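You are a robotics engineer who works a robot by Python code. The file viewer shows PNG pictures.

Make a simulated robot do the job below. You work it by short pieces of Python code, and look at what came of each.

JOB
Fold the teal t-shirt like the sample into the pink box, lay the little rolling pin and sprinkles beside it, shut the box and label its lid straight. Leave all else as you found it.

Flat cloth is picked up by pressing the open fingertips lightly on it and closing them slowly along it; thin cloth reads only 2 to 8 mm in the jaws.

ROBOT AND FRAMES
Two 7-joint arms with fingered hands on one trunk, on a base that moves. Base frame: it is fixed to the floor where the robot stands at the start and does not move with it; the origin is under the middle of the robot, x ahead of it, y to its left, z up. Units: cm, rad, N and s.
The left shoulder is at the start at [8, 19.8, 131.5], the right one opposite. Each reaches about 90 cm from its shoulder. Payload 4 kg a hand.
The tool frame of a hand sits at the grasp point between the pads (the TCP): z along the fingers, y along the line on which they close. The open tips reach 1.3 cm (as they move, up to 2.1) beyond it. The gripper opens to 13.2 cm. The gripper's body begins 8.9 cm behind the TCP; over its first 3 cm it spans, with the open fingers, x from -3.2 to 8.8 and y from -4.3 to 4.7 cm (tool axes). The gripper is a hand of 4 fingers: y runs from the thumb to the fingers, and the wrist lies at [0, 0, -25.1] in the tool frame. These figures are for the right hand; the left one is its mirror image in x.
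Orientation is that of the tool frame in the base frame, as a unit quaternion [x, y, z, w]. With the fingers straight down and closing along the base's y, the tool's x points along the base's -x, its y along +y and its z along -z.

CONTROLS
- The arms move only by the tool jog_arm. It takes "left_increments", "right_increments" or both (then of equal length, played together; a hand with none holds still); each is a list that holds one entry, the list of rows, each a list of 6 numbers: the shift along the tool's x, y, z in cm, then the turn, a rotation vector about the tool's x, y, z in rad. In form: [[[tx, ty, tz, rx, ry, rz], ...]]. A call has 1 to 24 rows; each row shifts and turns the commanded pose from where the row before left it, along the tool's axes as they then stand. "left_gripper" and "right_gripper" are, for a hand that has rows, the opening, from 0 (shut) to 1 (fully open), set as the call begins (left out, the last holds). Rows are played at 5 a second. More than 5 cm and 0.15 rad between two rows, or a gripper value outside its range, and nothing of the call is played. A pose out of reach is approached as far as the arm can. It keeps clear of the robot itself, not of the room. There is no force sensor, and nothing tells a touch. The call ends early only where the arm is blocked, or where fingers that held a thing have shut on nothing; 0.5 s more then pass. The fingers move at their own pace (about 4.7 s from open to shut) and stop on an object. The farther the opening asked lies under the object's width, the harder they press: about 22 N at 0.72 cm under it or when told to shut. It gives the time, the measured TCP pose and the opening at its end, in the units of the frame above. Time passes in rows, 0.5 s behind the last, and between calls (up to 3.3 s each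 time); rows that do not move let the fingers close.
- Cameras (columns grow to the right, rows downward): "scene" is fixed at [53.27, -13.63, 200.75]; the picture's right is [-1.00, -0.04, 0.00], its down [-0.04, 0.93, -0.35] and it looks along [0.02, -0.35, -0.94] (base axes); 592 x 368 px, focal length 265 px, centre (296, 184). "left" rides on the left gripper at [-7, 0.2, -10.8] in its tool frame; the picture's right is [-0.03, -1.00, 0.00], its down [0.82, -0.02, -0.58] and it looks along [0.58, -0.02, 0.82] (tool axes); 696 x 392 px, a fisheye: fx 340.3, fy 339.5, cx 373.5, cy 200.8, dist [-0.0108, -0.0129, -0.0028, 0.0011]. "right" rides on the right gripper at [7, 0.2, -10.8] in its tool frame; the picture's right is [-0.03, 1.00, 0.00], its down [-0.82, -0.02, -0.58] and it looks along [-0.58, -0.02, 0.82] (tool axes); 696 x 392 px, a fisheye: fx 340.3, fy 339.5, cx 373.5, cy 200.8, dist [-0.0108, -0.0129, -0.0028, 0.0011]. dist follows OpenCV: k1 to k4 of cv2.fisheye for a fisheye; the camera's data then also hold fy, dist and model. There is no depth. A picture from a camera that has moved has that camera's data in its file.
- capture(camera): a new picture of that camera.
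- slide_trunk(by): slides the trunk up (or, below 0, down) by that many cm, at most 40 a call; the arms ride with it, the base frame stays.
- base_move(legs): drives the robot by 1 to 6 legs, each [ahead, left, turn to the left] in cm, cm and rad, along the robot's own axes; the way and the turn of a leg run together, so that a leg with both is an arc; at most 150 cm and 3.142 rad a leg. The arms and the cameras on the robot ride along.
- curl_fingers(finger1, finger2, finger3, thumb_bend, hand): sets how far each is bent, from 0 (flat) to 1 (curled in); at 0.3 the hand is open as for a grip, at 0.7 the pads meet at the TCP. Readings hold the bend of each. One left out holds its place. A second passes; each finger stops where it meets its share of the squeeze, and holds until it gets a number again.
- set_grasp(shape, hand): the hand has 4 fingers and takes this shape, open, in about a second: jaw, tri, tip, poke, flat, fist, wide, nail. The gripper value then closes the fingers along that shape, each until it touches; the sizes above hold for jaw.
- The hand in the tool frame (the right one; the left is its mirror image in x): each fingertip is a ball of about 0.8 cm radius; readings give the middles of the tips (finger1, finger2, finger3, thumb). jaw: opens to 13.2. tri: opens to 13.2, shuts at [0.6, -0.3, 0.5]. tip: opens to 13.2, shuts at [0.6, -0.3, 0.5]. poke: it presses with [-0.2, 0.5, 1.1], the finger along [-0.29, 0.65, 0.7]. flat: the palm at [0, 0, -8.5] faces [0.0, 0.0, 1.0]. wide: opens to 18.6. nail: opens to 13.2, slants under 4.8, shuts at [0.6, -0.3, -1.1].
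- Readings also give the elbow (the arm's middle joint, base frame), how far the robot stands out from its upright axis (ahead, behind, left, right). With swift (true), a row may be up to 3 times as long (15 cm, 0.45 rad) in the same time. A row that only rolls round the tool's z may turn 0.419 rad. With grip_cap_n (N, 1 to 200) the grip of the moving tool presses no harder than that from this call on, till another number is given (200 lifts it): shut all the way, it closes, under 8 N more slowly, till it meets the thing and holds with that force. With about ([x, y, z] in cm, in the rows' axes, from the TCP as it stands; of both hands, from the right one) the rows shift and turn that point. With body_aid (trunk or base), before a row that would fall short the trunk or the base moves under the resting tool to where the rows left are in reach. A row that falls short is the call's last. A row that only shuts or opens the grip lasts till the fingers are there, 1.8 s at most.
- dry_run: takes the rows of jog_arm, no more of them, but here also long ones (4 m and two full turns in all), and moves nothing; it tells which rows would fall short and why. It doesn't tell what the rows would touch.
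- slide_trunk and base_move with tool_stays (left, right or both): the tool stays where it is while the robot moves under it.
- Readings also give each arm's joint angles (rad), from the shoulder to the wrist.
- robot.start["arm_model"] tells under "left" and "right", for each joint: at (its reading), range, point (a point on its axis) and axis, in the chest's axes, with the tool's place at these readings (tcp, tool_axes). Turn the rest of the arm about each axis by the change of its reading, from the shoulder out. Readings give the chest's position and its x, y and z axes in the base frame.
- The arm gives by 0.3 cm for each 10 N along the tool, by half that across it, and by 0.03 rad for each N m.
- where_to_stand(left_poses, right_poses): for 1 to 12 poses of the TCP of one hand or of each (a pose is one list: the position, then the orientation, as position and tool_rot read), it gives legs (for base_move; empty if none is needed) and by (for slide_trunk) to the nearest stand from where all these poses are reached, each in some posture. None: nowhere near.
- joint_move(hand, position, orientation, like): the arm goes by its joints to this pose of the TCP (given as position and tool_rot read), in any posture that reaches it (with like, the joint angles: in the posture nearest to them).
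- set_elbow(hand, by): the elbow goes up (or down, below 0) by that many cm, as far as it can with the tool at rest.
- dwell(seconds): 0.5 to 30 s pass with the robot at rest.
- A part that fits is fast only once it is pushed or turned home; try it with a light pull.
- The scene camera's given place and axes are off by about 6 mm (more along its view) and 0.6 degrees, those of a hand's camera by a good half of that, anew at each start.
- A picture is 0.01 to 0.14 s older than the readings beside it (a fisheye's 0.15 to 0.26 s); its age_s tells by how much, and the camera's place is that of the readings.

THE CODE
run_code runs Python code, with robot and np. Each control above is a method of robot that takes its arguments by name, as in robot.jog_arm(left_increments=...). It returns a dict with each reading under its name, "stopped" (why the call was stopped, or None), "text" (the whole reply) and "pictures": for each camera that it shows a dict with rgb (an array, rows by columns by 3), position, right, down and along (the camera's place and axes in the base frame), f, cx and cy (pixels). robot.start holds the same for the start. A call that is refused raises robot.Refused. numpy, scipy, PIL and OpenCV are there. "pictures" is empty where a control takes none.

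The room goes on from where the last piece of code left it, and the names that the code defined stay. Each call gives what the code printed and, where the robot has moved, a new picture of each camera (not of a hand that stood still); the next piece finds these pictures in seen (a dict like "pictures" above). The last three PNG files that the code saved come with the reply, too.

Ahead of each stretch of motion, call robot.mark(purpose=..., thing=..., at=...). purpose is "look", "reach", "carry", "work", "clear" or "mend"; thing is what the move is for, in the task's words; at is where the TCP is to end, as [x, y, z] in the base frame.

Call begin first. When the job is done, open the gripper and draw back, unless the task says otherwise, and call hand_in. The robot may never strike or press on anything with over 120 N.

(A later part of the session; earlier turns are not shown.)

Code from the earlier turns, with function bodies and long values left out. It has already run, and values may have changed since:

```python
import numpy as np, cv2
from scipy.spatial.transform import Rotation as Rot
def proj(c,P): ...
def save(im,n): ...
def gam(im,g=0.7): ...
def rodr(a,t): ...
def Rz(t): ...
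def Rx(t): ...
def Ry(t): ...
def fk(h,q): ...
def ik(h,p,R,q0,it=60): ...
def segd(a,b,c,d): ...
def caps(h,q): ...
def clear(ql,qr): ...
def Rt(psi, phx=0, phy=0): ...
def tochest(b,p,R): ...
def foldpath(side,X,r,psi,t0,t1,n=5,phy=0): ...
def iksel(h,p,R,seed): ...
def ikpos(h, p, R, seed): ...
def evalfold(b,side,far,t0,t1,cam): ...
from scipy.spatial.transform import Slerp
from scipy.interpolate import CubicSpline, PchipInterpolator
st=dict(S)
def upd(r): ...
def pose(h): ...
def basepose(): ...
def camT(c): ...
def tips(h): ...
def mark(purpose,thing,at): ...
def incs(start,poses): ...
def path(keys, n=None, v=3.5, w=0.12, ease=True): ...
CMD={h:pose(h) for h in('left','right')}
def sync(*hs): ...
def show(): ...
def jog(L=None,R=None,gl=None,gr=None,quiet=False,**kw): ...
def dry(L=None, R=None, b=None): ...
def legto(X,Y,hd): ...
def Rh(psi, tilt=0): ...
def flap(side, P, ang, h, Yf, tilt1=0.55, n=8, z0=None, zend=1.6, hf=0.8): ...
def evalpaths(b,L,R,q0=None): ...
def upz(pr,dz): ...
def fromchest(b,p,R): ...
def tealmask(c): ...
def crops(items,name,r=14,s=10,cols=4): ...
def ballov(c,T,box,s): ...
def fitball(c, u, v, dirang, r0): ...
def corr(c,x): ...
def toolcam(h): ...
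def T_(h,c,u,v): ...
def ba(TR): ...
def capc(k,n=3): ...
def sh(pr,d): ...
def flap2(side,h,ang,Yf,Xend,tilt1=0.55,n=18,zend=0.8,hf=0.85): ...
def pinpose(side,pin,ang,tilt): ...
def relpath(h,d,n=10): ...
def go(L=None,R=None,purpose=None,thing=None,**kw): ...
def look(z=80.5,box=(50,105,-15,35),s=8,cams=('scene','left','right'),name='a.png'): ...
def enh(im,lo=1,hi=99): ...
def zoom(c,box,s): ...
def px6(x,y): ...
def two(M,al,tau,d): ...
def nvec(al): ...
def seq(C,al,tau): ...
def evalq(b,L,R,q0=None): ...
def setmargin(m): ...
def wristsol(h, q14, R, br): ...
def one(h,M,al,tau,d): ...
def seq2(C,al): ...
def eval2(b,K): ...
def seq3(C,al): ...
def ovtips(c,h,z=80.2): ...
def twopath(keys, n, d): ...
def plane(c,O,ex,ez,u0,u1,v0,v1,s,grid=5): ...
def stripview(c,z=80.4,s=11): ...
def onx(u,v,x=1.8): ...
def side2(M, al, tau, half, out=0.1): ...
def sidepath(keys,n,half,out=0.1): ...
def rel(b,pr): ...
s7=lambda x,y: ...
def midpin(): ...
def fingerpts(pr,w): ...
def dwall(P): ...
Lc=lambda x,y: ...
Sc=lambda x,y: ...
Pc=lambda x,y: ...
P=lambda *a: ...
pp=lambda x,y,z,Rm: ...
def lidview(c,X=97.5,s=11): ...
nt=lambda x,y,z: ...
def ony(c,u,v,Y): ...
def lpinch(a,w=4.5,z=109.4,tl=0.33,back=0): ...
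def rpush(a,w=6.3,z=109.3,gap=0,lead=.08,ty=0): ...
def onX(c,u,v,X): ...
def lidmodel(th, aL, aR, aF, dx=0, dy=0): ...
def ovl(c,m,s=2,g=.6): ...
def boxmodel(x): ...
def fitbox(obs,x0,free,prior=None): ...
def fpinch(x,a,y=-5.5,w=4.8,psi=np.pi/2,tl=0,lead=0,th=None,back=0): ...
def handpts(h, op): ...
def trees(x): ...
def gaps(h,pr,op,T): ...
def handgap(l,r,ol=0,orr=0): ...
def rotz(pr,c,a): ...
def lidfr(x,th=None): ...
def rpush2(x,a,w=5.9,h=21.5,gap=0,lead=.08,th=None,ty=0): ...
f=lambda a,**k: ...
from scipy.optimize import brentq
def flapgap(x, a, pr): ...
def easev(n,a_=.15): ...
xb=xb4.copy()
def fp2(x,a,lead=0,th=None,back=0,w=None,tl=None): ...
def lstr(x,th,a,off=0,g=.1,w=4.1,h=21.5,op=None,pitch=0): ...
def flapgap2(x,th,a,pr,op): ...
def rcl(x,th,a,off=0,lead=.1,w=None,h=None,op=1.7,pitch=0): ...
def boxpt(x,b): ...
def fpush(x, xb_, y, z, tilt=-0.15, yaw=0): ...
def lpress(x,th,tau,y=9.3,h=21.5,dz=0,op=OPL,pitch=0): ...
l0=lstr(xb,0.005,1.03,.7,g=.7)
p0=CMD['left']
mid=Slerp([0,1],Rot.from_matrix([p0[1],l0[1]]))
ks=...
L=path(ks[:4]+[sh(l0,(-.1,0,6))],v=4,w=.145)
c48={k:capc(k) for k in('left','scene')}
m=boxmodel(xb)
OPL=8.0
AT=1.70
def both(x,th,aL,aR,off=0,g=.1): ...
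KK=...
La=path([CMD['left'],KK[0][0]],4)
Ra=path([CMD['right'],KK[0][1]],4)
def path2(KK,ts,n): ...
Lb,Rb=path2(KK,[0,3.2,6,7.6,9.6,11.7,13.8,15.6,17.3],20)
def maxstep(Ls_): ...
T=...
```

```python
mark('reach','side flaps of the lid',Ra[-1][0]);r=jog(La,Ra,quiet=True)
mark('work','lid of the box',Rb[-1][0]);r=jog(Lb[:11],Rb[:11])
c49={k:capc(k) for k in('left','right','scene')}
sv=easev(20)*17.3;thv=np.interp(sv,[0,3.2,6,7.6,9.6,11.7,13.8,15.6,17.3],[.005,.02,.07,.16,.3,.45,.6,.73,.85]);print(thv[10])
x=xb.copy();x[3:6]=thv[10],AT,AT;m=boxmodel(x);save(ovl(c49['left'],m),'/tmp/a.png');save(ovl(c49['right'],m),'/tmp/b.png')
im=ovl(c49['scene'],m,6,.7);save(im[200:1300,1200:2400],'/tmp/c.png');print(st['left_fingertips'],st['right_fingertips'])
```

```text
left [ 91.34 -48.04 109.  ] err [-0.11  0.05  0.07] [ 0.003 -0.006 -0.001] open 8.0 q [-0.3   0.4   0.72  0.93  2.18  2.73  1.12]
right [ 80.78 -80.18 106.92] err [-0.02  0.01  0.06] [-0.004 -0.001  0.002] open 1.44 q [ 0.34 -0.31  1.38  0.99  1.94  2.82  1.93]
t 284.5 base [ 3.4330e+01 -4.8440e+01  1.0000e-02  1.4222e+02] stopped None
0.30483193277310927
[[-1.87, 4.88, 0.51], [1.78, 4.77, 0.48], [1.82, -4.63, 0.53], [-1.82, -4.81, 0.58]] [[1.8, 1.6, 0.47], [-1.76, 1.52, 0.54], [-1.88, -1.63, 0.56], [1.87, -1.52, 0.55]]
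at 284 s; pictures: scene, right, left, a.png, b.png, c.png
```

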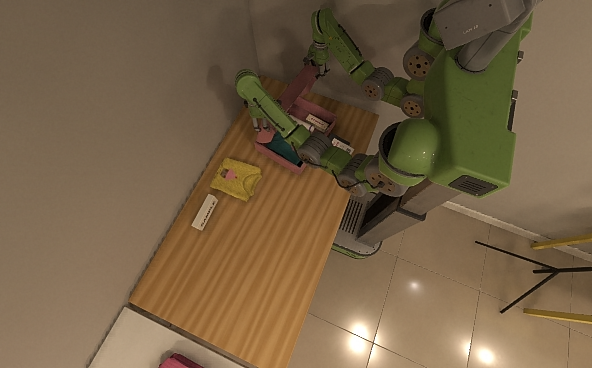

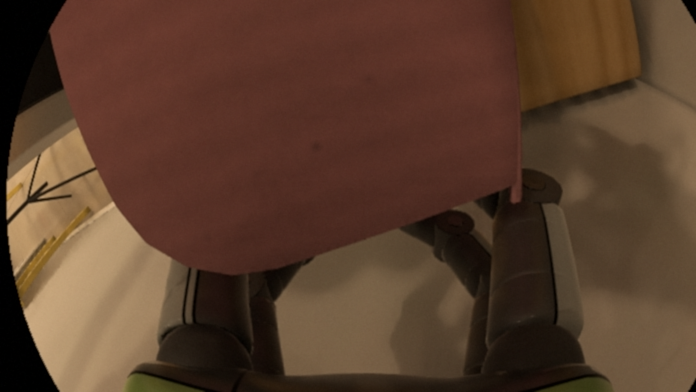

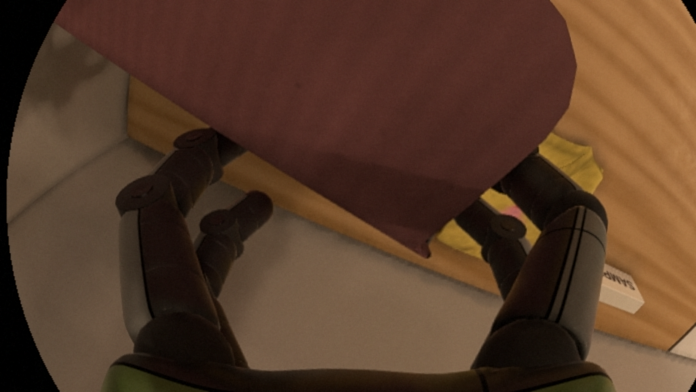

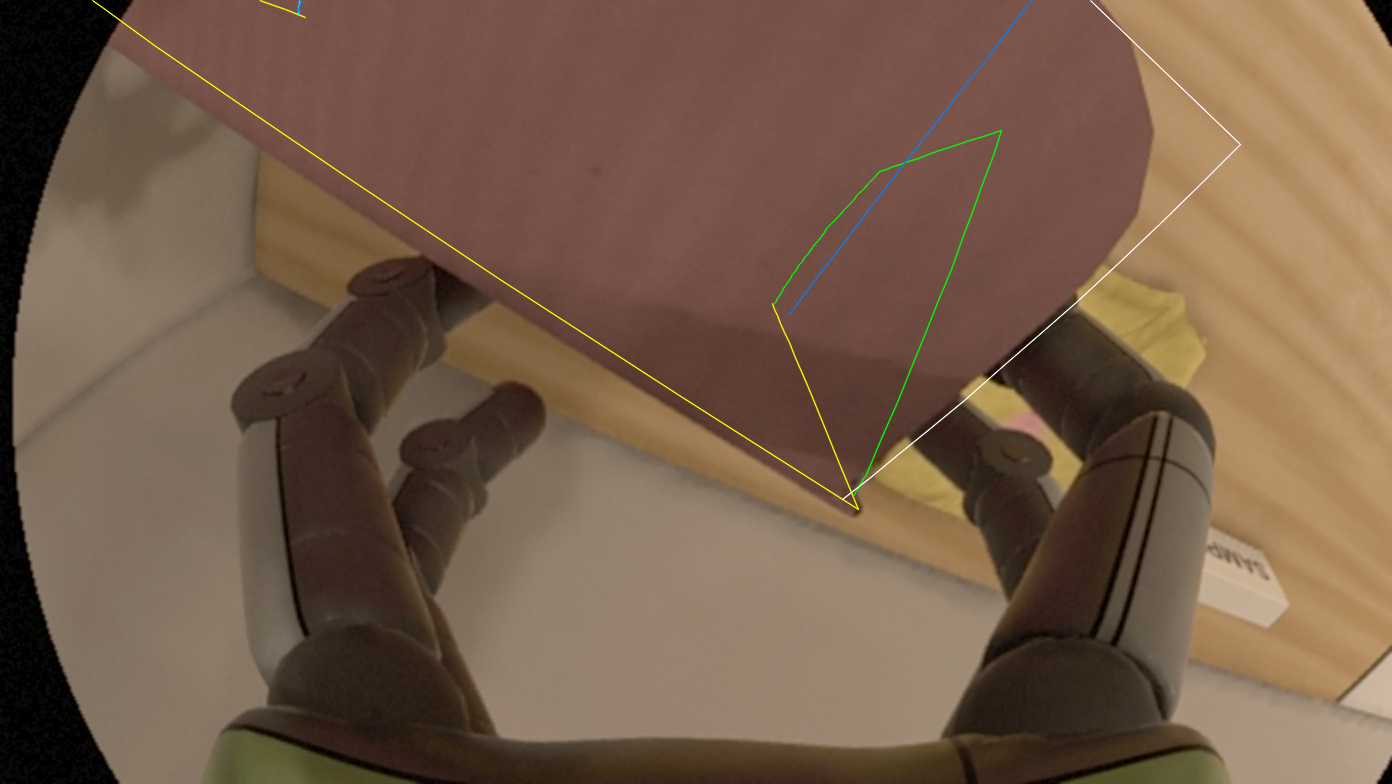

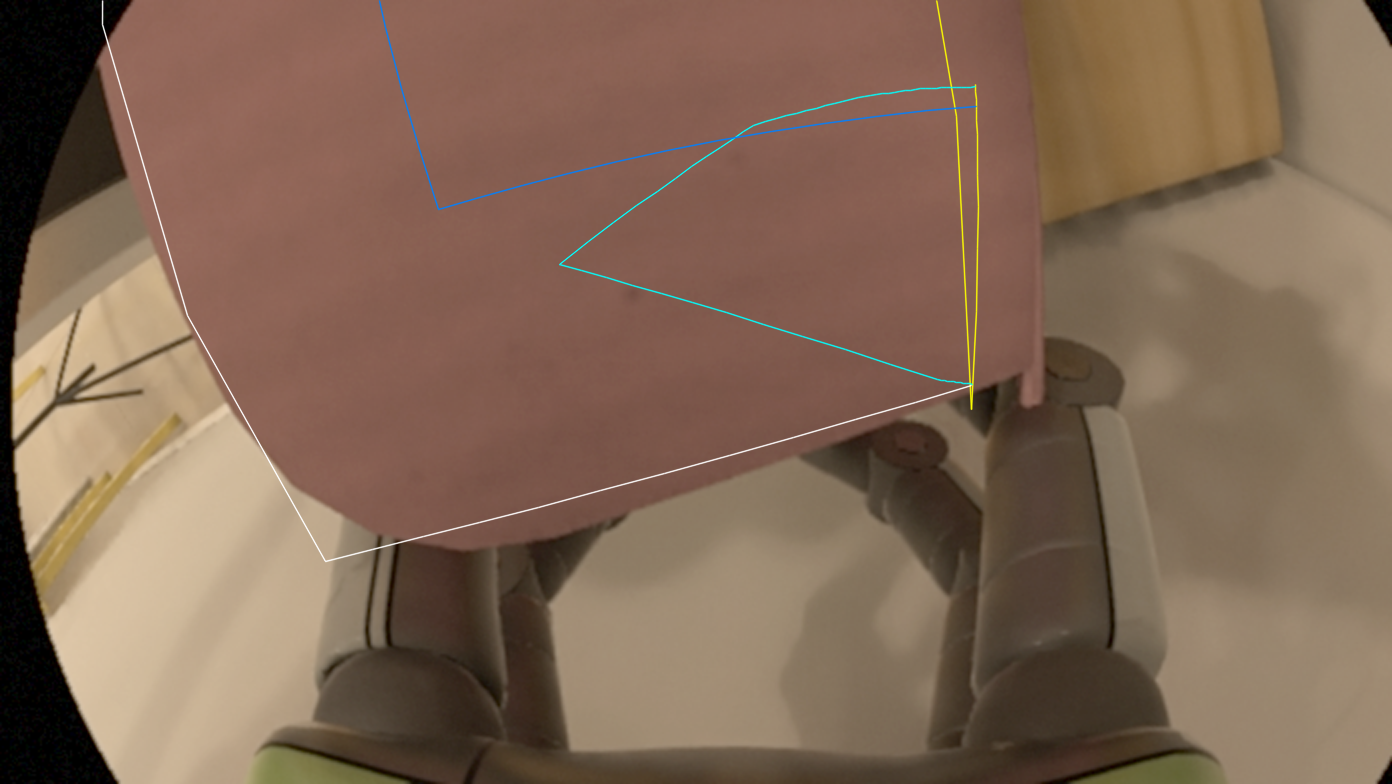

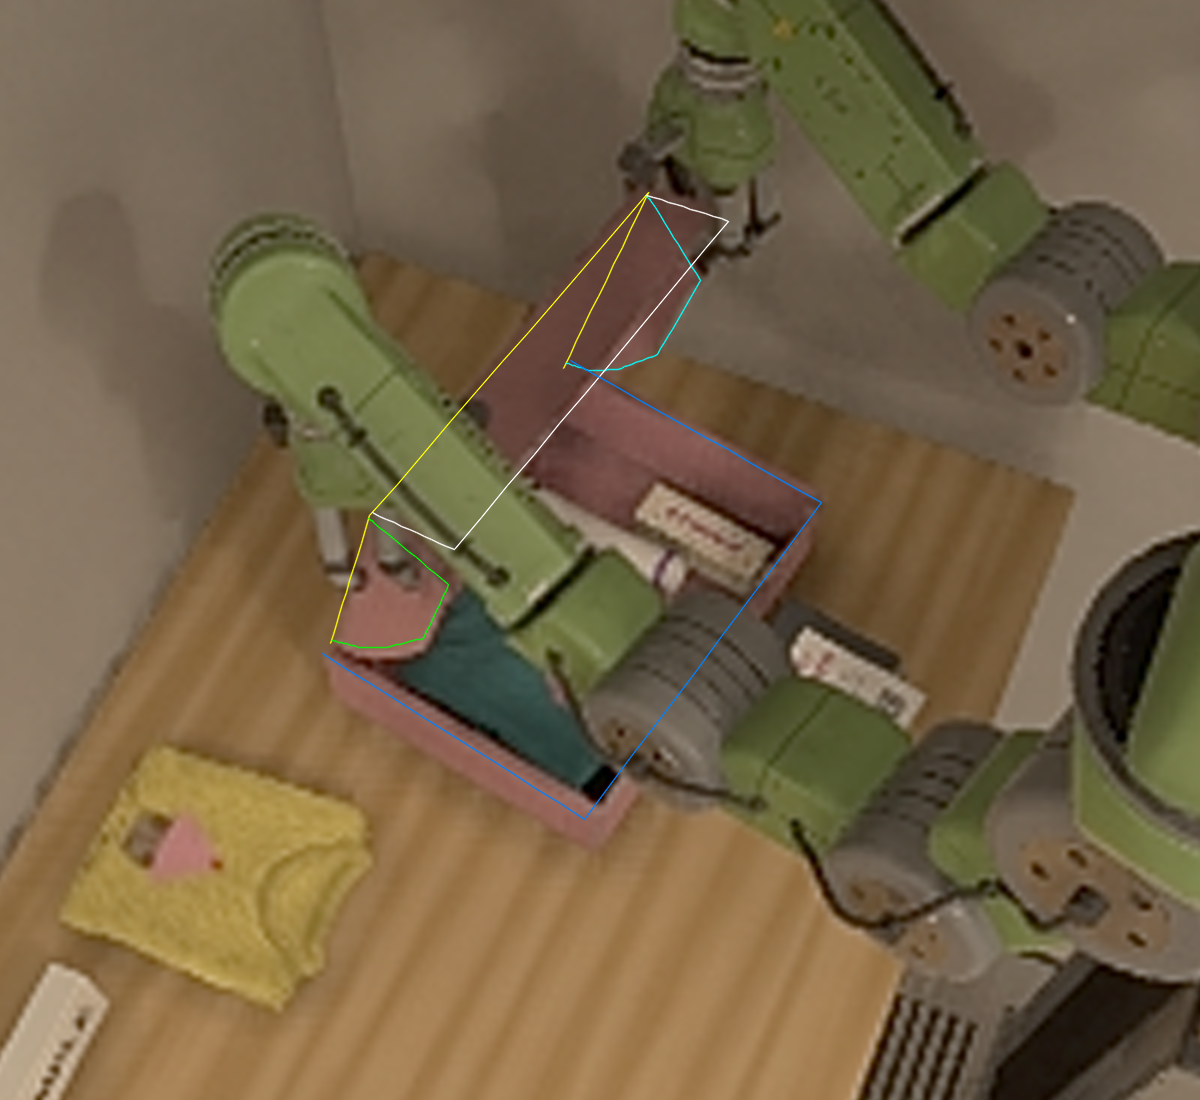

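```python
cs=capc('scene',8);cl,cr=c49['left'],c49['right']
def ovs(c,m,box,s=14,g=.6):
    x0,y0,x1,y1=box;im=cv2.resize(gam(c['rgb'][y0:y1,x0:x1],g),None,fx=s,fy=s,interpolation=cv2.INTER_CUBIC)
    if m:
      for k,pl in m.items():
        pl=np.array(pl);q=np.vstack([np.linspace(pl[i],pl[i+1],12) for i in range(len(pl)-1)]);uv=(proj(c,q)-[x0,y0]+.5)*s-.5
        cv2.polylines(im,[uv.round().astype(np.int32)],False,{'lid':(255,255,0),'L':(0,255,0),'R':(0,255,255),'F':(255,255,255),'rim':(0,128,255)}.get(k,(255,0,255)),1,cv2.LINE_AA)
    return im
obs=[(cl,'lid',1,858/2,513/2),(cl,'lid',(1,2),115/2,48/2),(cl,'lid',(1,2),500/2,302/2),(cr,'lid',2,1036/2,405/2),(cr,'lid',(1,2),1022/2,30/2),
(cs,'rim',2,(821+1200)/6-.5,(502+200)/6-.5),(cs,'rim',1,(585+1200)/6-.5,(820+200)/6-.5),(cs,'rim',0,(325+1200)/6-.5,(657+200)/6-.5)]
x5=fitbox(obs,x,[0,1,2,3])
m=boxmodel(x5);x_=x5.copy();x_[4:6]=1.55;m['L2']=boxmodel(x_)['L'];m['R2']=boxmodel(x_)['R']
save(np.hstack([ovs(cs,m,(245,105,305,180),10),ovs(cs,None,(245,105,305,180),10)]),'/tmp/a.png')
save(np.hstack([ovs(cs,m,(285,55,345,130),10),ovs(cs,None,(285,55,345,130),10)]),'/tmp/b.png')
O,Rl=lidfr(x5)
for h in('left','right'):
    pr=pose(h);print(h,[(Rl.T@(pr[0]+pr[1]@np.array(t)-O)).round(2) for t in st[h+'_fingertips']])
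```

```text
fit [ 94.927 -63.193  -0.182   0.285   1.7     1.7     1.04    0.   ] res [-1.   2.4 -2.5 -1.6  0.6 -0.  -0.1  0.1 -0.6  1.2 -0.2  0.2  0.2]
left [array([ 0.77,  9.09, 22.04]), array([ 3.66, 10.99, 20.85]), array([-1.29, 18.98, 20.64]), array([-4.32, 17.33, 21.8 ])]
right [array([ -3.41, -17.75,  20.2 ]), array([ -4.13, -21.24,  20.17]), array([ -7.13, -20.82,  21.03]), array([ -6.37, -17.14,  20.99])]
at 284 s; pictures: a.png, b.png
```

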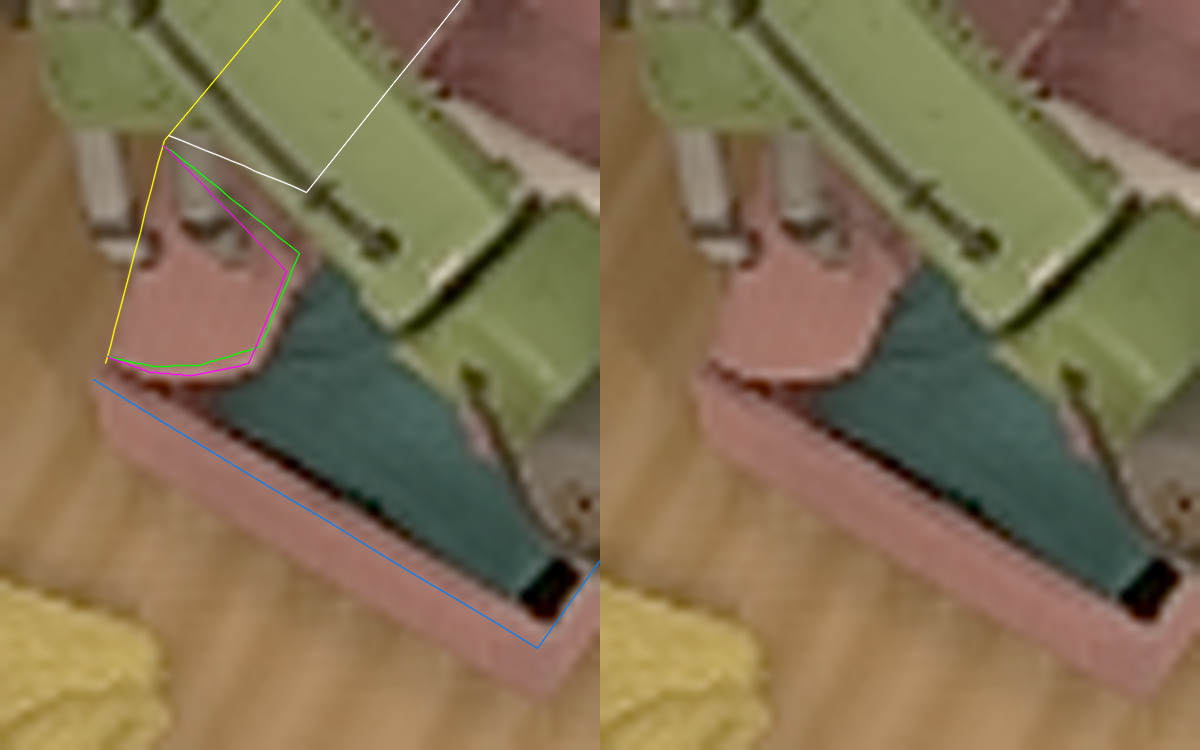

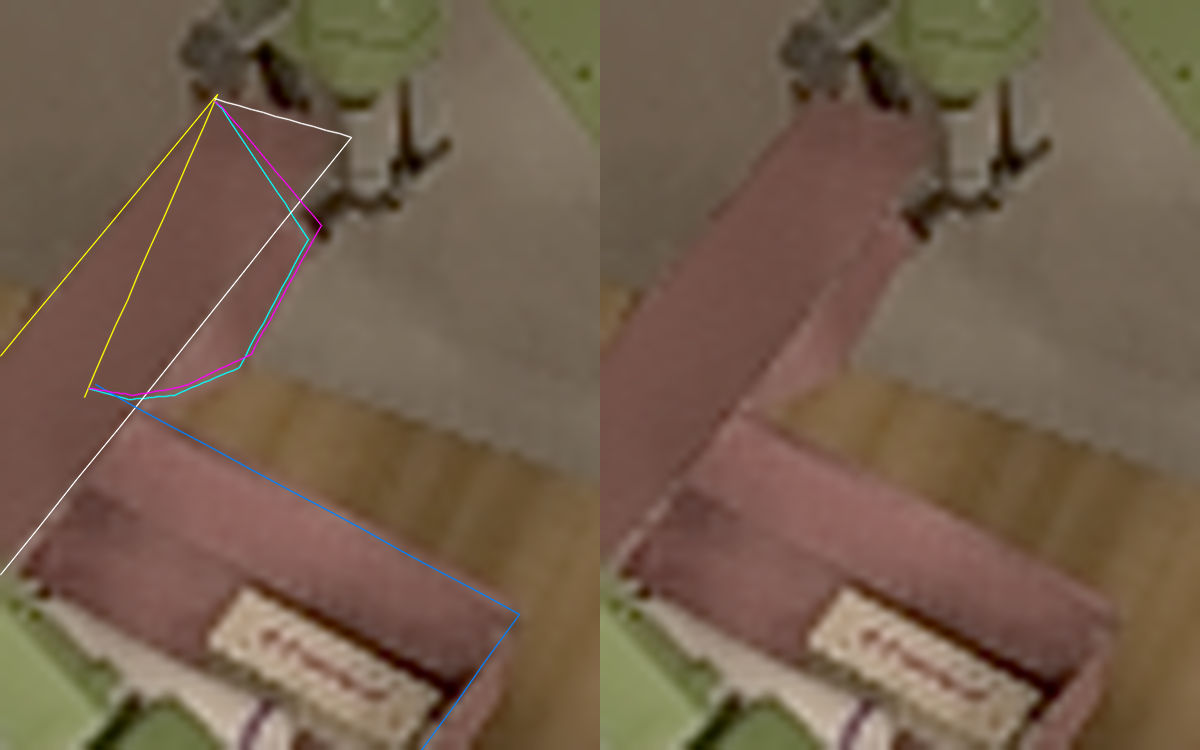

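```python
xb=x5.copy();AT=1.72
def both(x,th,aL,aR):
    return lstr(x,th,aL,0,g=-.1,h=21.9,w=4.25),rcl(x,th,aR,0,lead=np.interp(th,[0,.5,1],[.02,.04,.1]),h=np.interp(th,[.285,1.24],[20.6,19.6]),w=np.interp(th,[.285,.85,1.24],[4.85,4.4,4.0]),op=1.5)
k=both(xb,.285,1.68,1.68);print((k[0][0]-CMD['left'][0]).round(2),(k[1][0]-CMD['right'][0]).round(2))
KK=[(CMD['left'],CMD['right'])]+[both(xb,t,AT,AT) for t in(.42,.56,.7,.83)]
Lb,Rb=path2(KK,[.285,.42,.56,.7,.83],9)
r=go(Lb,Rb,'work','lid of the box')
c50={k:capc(k) for k in('left','right')};cs=c50['scene']=capc('scene',8)
x=xb.copy();x[3:6]=.83,AT,AT;m=boxmodel(x);save(np.vstack([ovl(c50['left'],m,1),ovl(c50['right'],m,1)]),'/tmp/a.png')
save(np.hstack([ovs(cs,m,(245,105,305,180),10),ovs(cs,None,(245,105,305,180),10)]),'/tmp/b.png')
save(np.hstack([ovs(cs,m,(285,65,345,140),10),ovs(cs,None,(285,65,345,140),10)]),'/tmp/c.png')
```

```text
[-0.11  0.09  0.03] [ 0.06 -0.06  0.06]
every row is in reach
left [ 81.92 -46.69 101.89] err [-0.13 -0.04  0.13] [-0.006 -0.003  0.002] open 8.0 q [-0.18  0.01  0.64  1.38  2.57  2.6   1.08]
right [ 73.56 -78.91  98.5 ] err [-0.11  0.05 -0.05] [-0.003 -0.003  0.004] open 1.73 q [ 0.47 -0.52  1.08  1.39  2.26  2.59  2.03]
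t 286.8 base [ 3.4330e+01 -4.8440e+01  1.0000e-02  1.4248e+02] stopped None
at 287 s; pictures: scene, right, left, a.png, b.png, c.png
```

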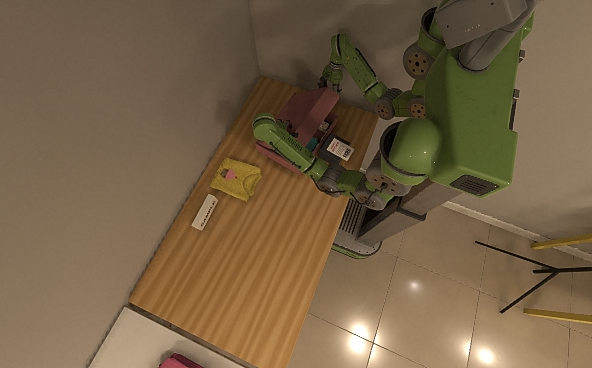

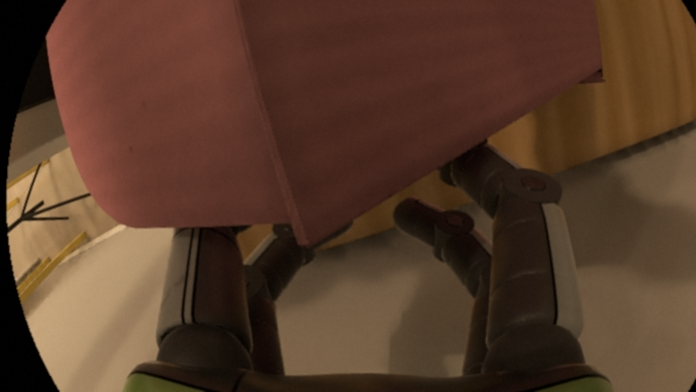

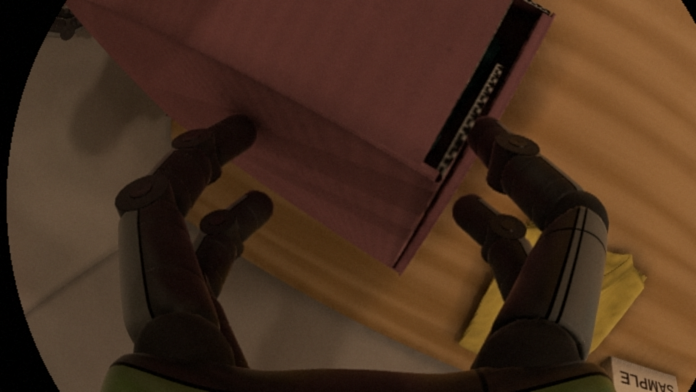

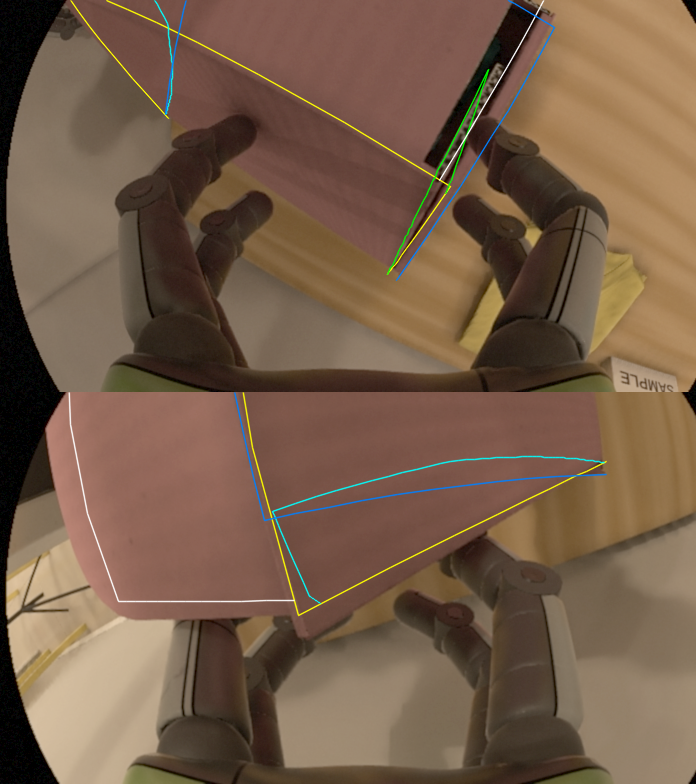

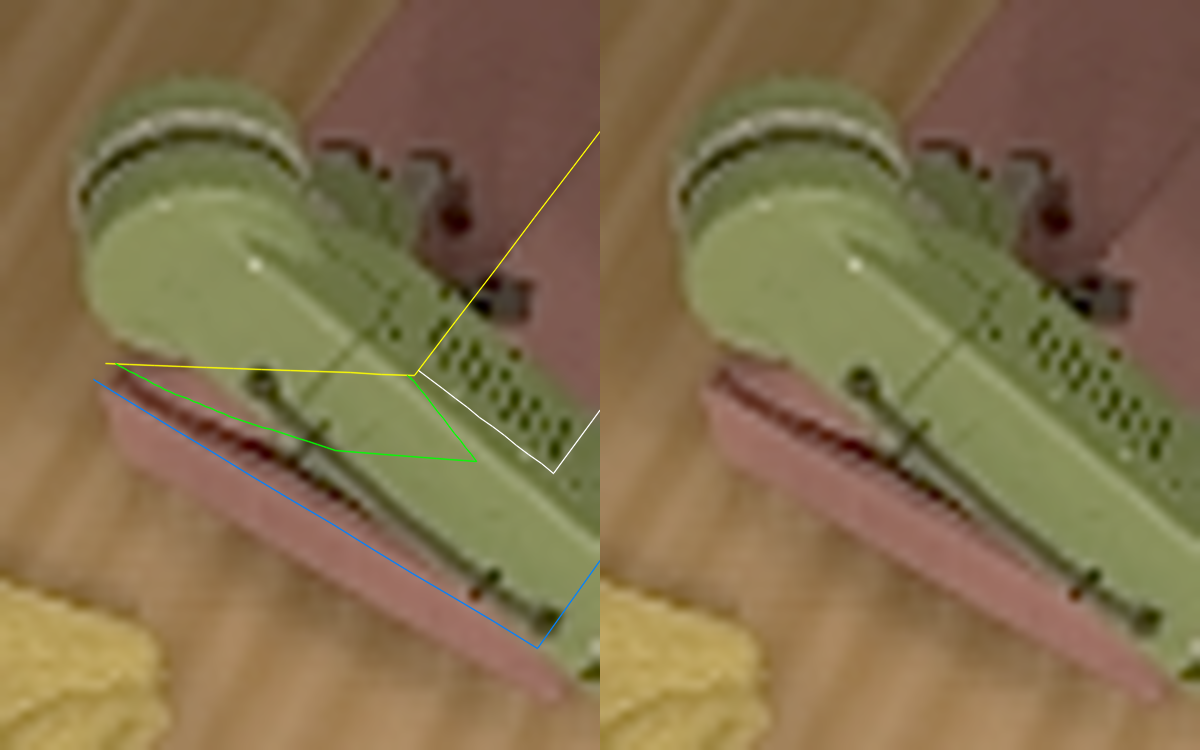

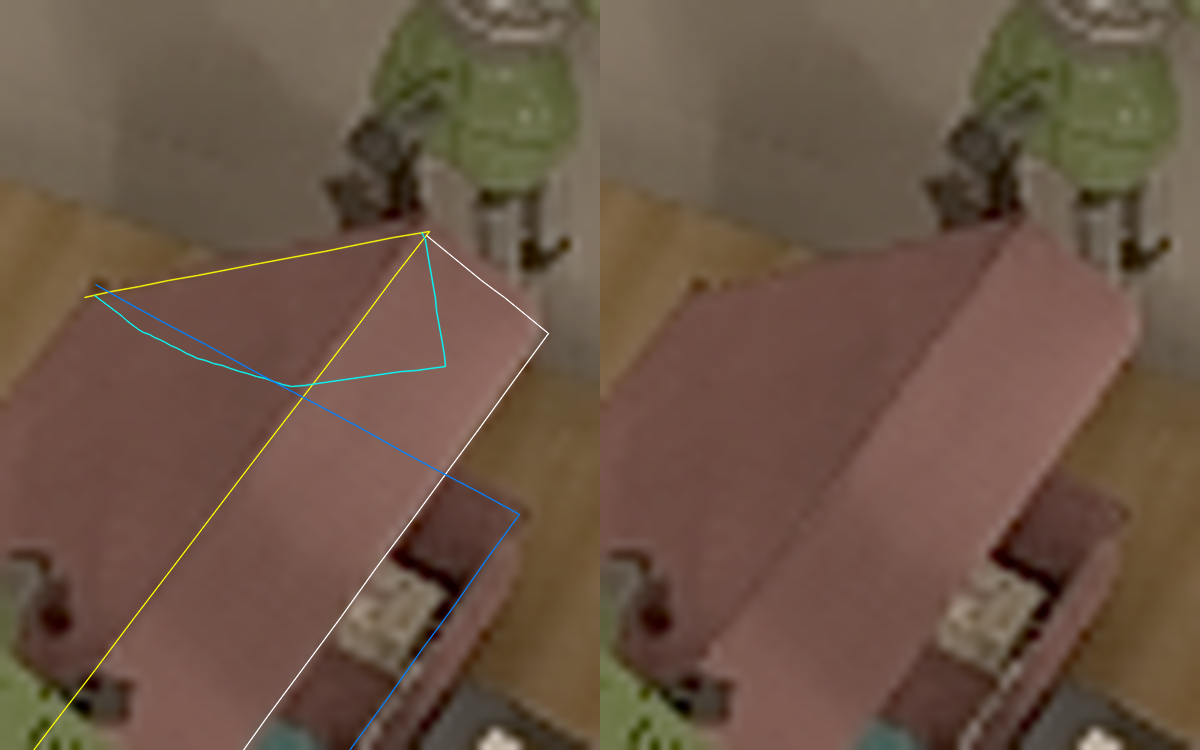

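```python
cl,cr=c50['left'],c50['right']
save(zoom(cl,(370,0,570,290),4),'/tmp/a.png')
obs=[(cl,'lid',1,440,182),(cl,'lid',(1,2),260,88),(cl,'rim',1,554,15),(cl,'rim',0,400,273),(cr,'lid',2,304,246),(cr,'lid',(1,2),241,5),(cr,'rim',3,605,82),(cr,'lid',(2,3),480,142),
(cs,'rim',2,285+528/10-.5,65+516/10-.5)]
x6=fitbox(obs,x,[0,1,2,3])
O,Rl=lidfr(x6)
for h in('left','right'):
    pr=pose(h);print(h,[(Rl.T@(pr[0]+pr[1]@np.array(t)-O)).round(2) for t in st[h+'_fingertips']])
print(brentq(lambda a:flapgap2(x6,x6[3],a,pose('right'),1.6),1.3,2.1))
m=boxmodel(x6);save(ovl(cl,m),'/tmp/b.png');save(ovl(cr,m),'/tmp/c.png')
```

```text
fit [ 94.463 -63.111  -0.171   0.802   1.72    1.72    1.04    0.   ] res [ 1.   1.7 -7.3  0.7  2.5 -0.9  2.4  2.6  0.5 -1.3 -1.8  0.4 -1.3 -0.2
 -0.3]
left [array([ 0.67,  9.11, 21.75]), array([ 2.6 , 10.39, 18.92]), array([-2.47, 18.3 , 18.61]), array([-4.46, 17.3 , 21.55])]
right [array([ -3.79, -17.56,  18.63]), array([ -4.72, -21.  ,  18.63]), array([ -6.9 , -20.61,  20.88]), array([ -5.99, -17.03,  20.88])]
1.7403245224812494
at 287 s; pictures: a.png, b.png, c.png
```

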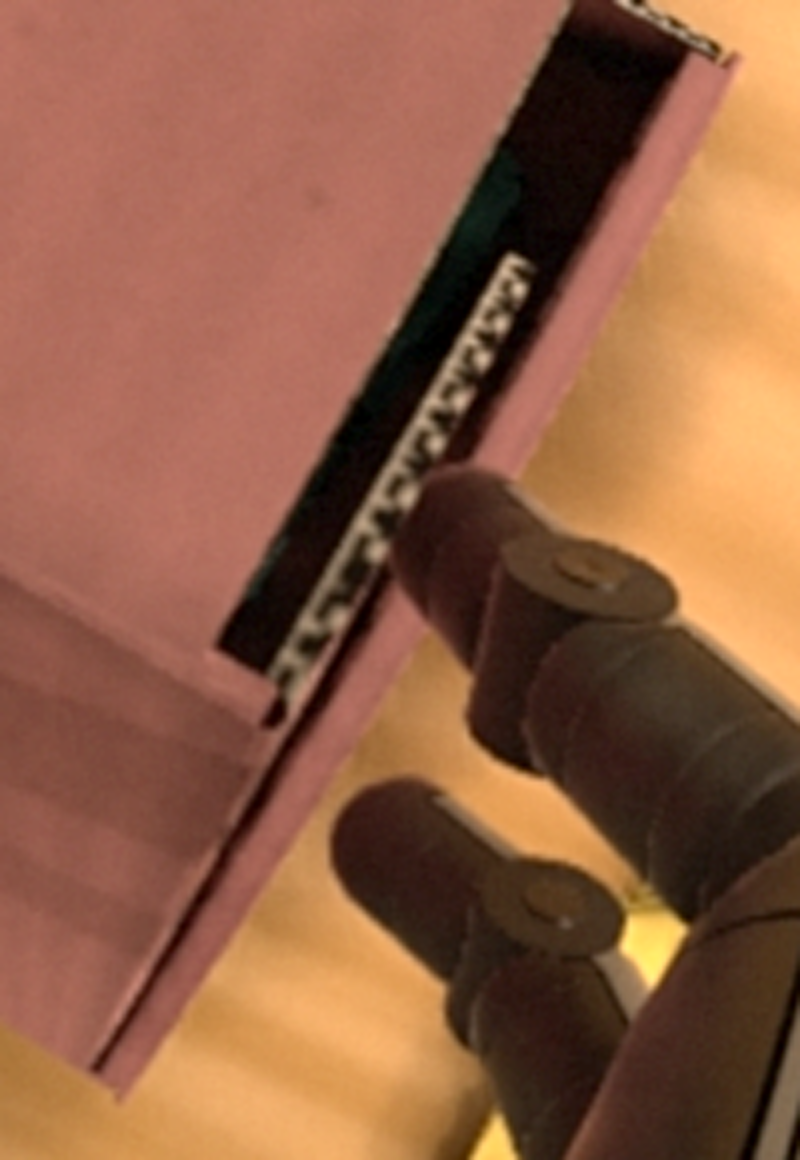

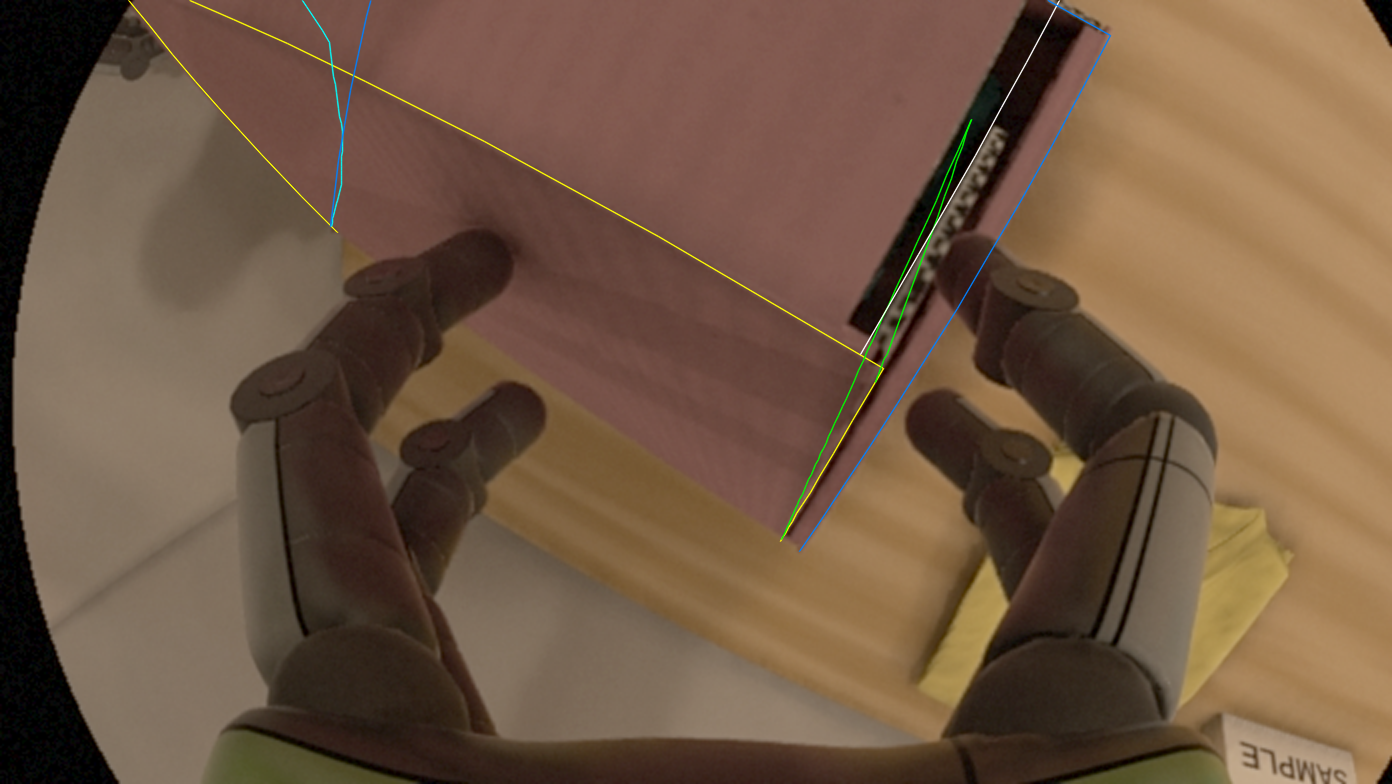

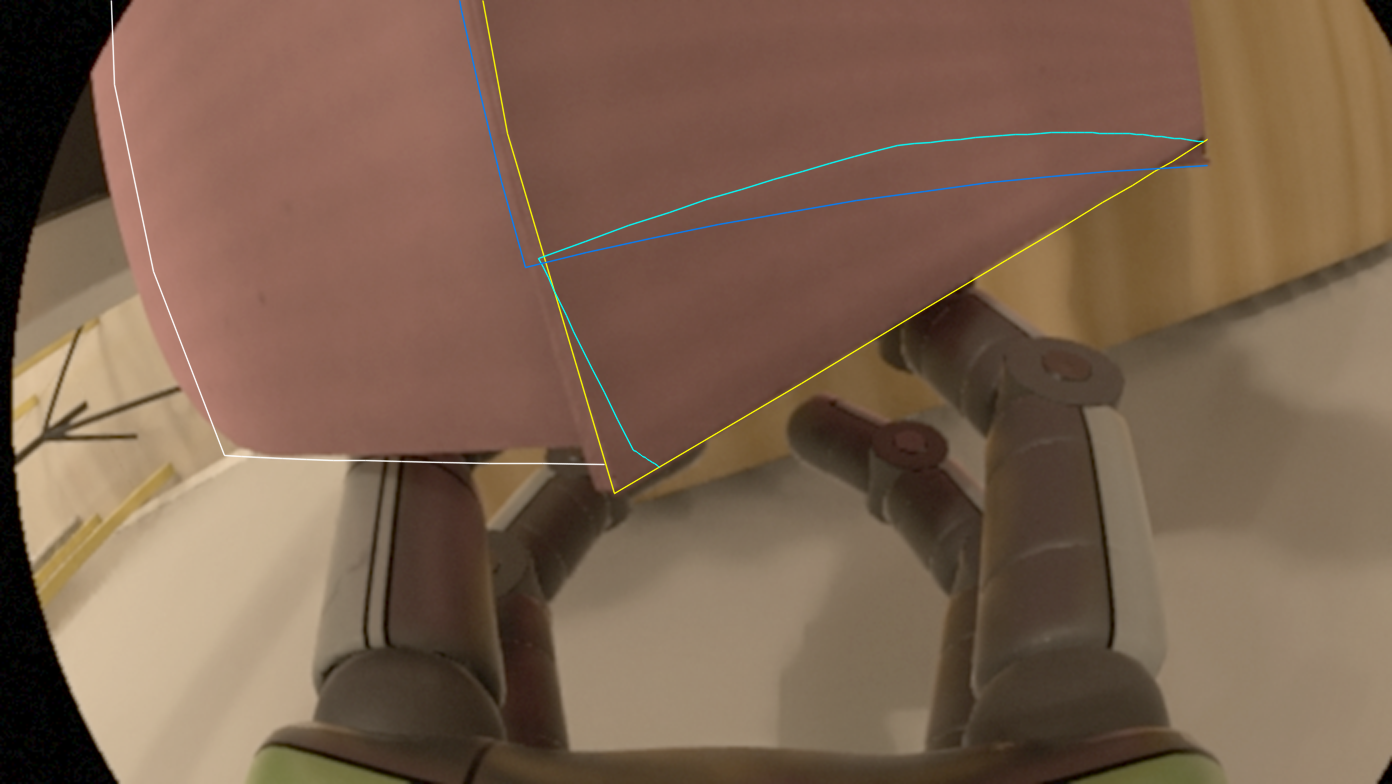

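```python
xb=x6.copy()
def both(x,th,aL,aR):
    return lstr(x,th,aL,0,g=-.25,h=21.7,w=4.4),rcl(x,th,aR,0,lead=np.interp(th,[0,.5,1],[.02,.04,.1]),h=np.interp(th,[.8,1.24],[19.8,19.5]),w=np.interp(th,[.8,1.24],[4.85,4.4]),op=1.6)
k=both(xb,.802,1.69,1.74);print((k[0][0]-CMD['left'][0]).round(2),(k[1][0]-CMD['right'][0]).round(2))
KK=[(CMD['left'],CMD['right'])]+[both(xb,t,1.70,1.73) for t in(.92,1.03,1.14,1.23)]
Lb,Rb=path2(KK,[.802,.92,1.03,1.14,1.23],8)
r=go(Lb,Rb,'work','lid of the box')
c51={k:capc(k) for k in('left','right')};cs=c51['scene']=capc('scene',8)
x=xb.copy();x[3:6]=1.23,1.64,1.7;m=boxmodel(x);save(ovl(c51['left'],m),'/tmp/a.png');save(ovl(c51['right'],m),'/tmp/b.png')
save(ovs(cs,m,(245,85,365,185),9),'/tmp/c.png')
```

```text
[-0.21 -0.01  0.24] [-0.13  0.01  0.  ]
every row is in reach
left [ 77.62 -46.34  93.89] err [-0.14 -0.04  0.06] [-0.003  0.001  0.006] open 7.94 q [-0.13 -0.08  0.42  1.5   2.87  2.3   1.02]
right [ 71.4  -78.71  90.5 ] err [-0.06 -0.01 -0.05] [ 0.001  0.002 -0.004] open 1.66 q [ 0.55 -0.49  0.86  1.38  2.54  2.3   2.08]
t 288.9 base [ 3.4330e+01 -4.8440e+01  1.0000e-02  1.4209e+02] stopped None
at 289 s; pictures: scene, right, left, a.png, b.png, c.png
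```

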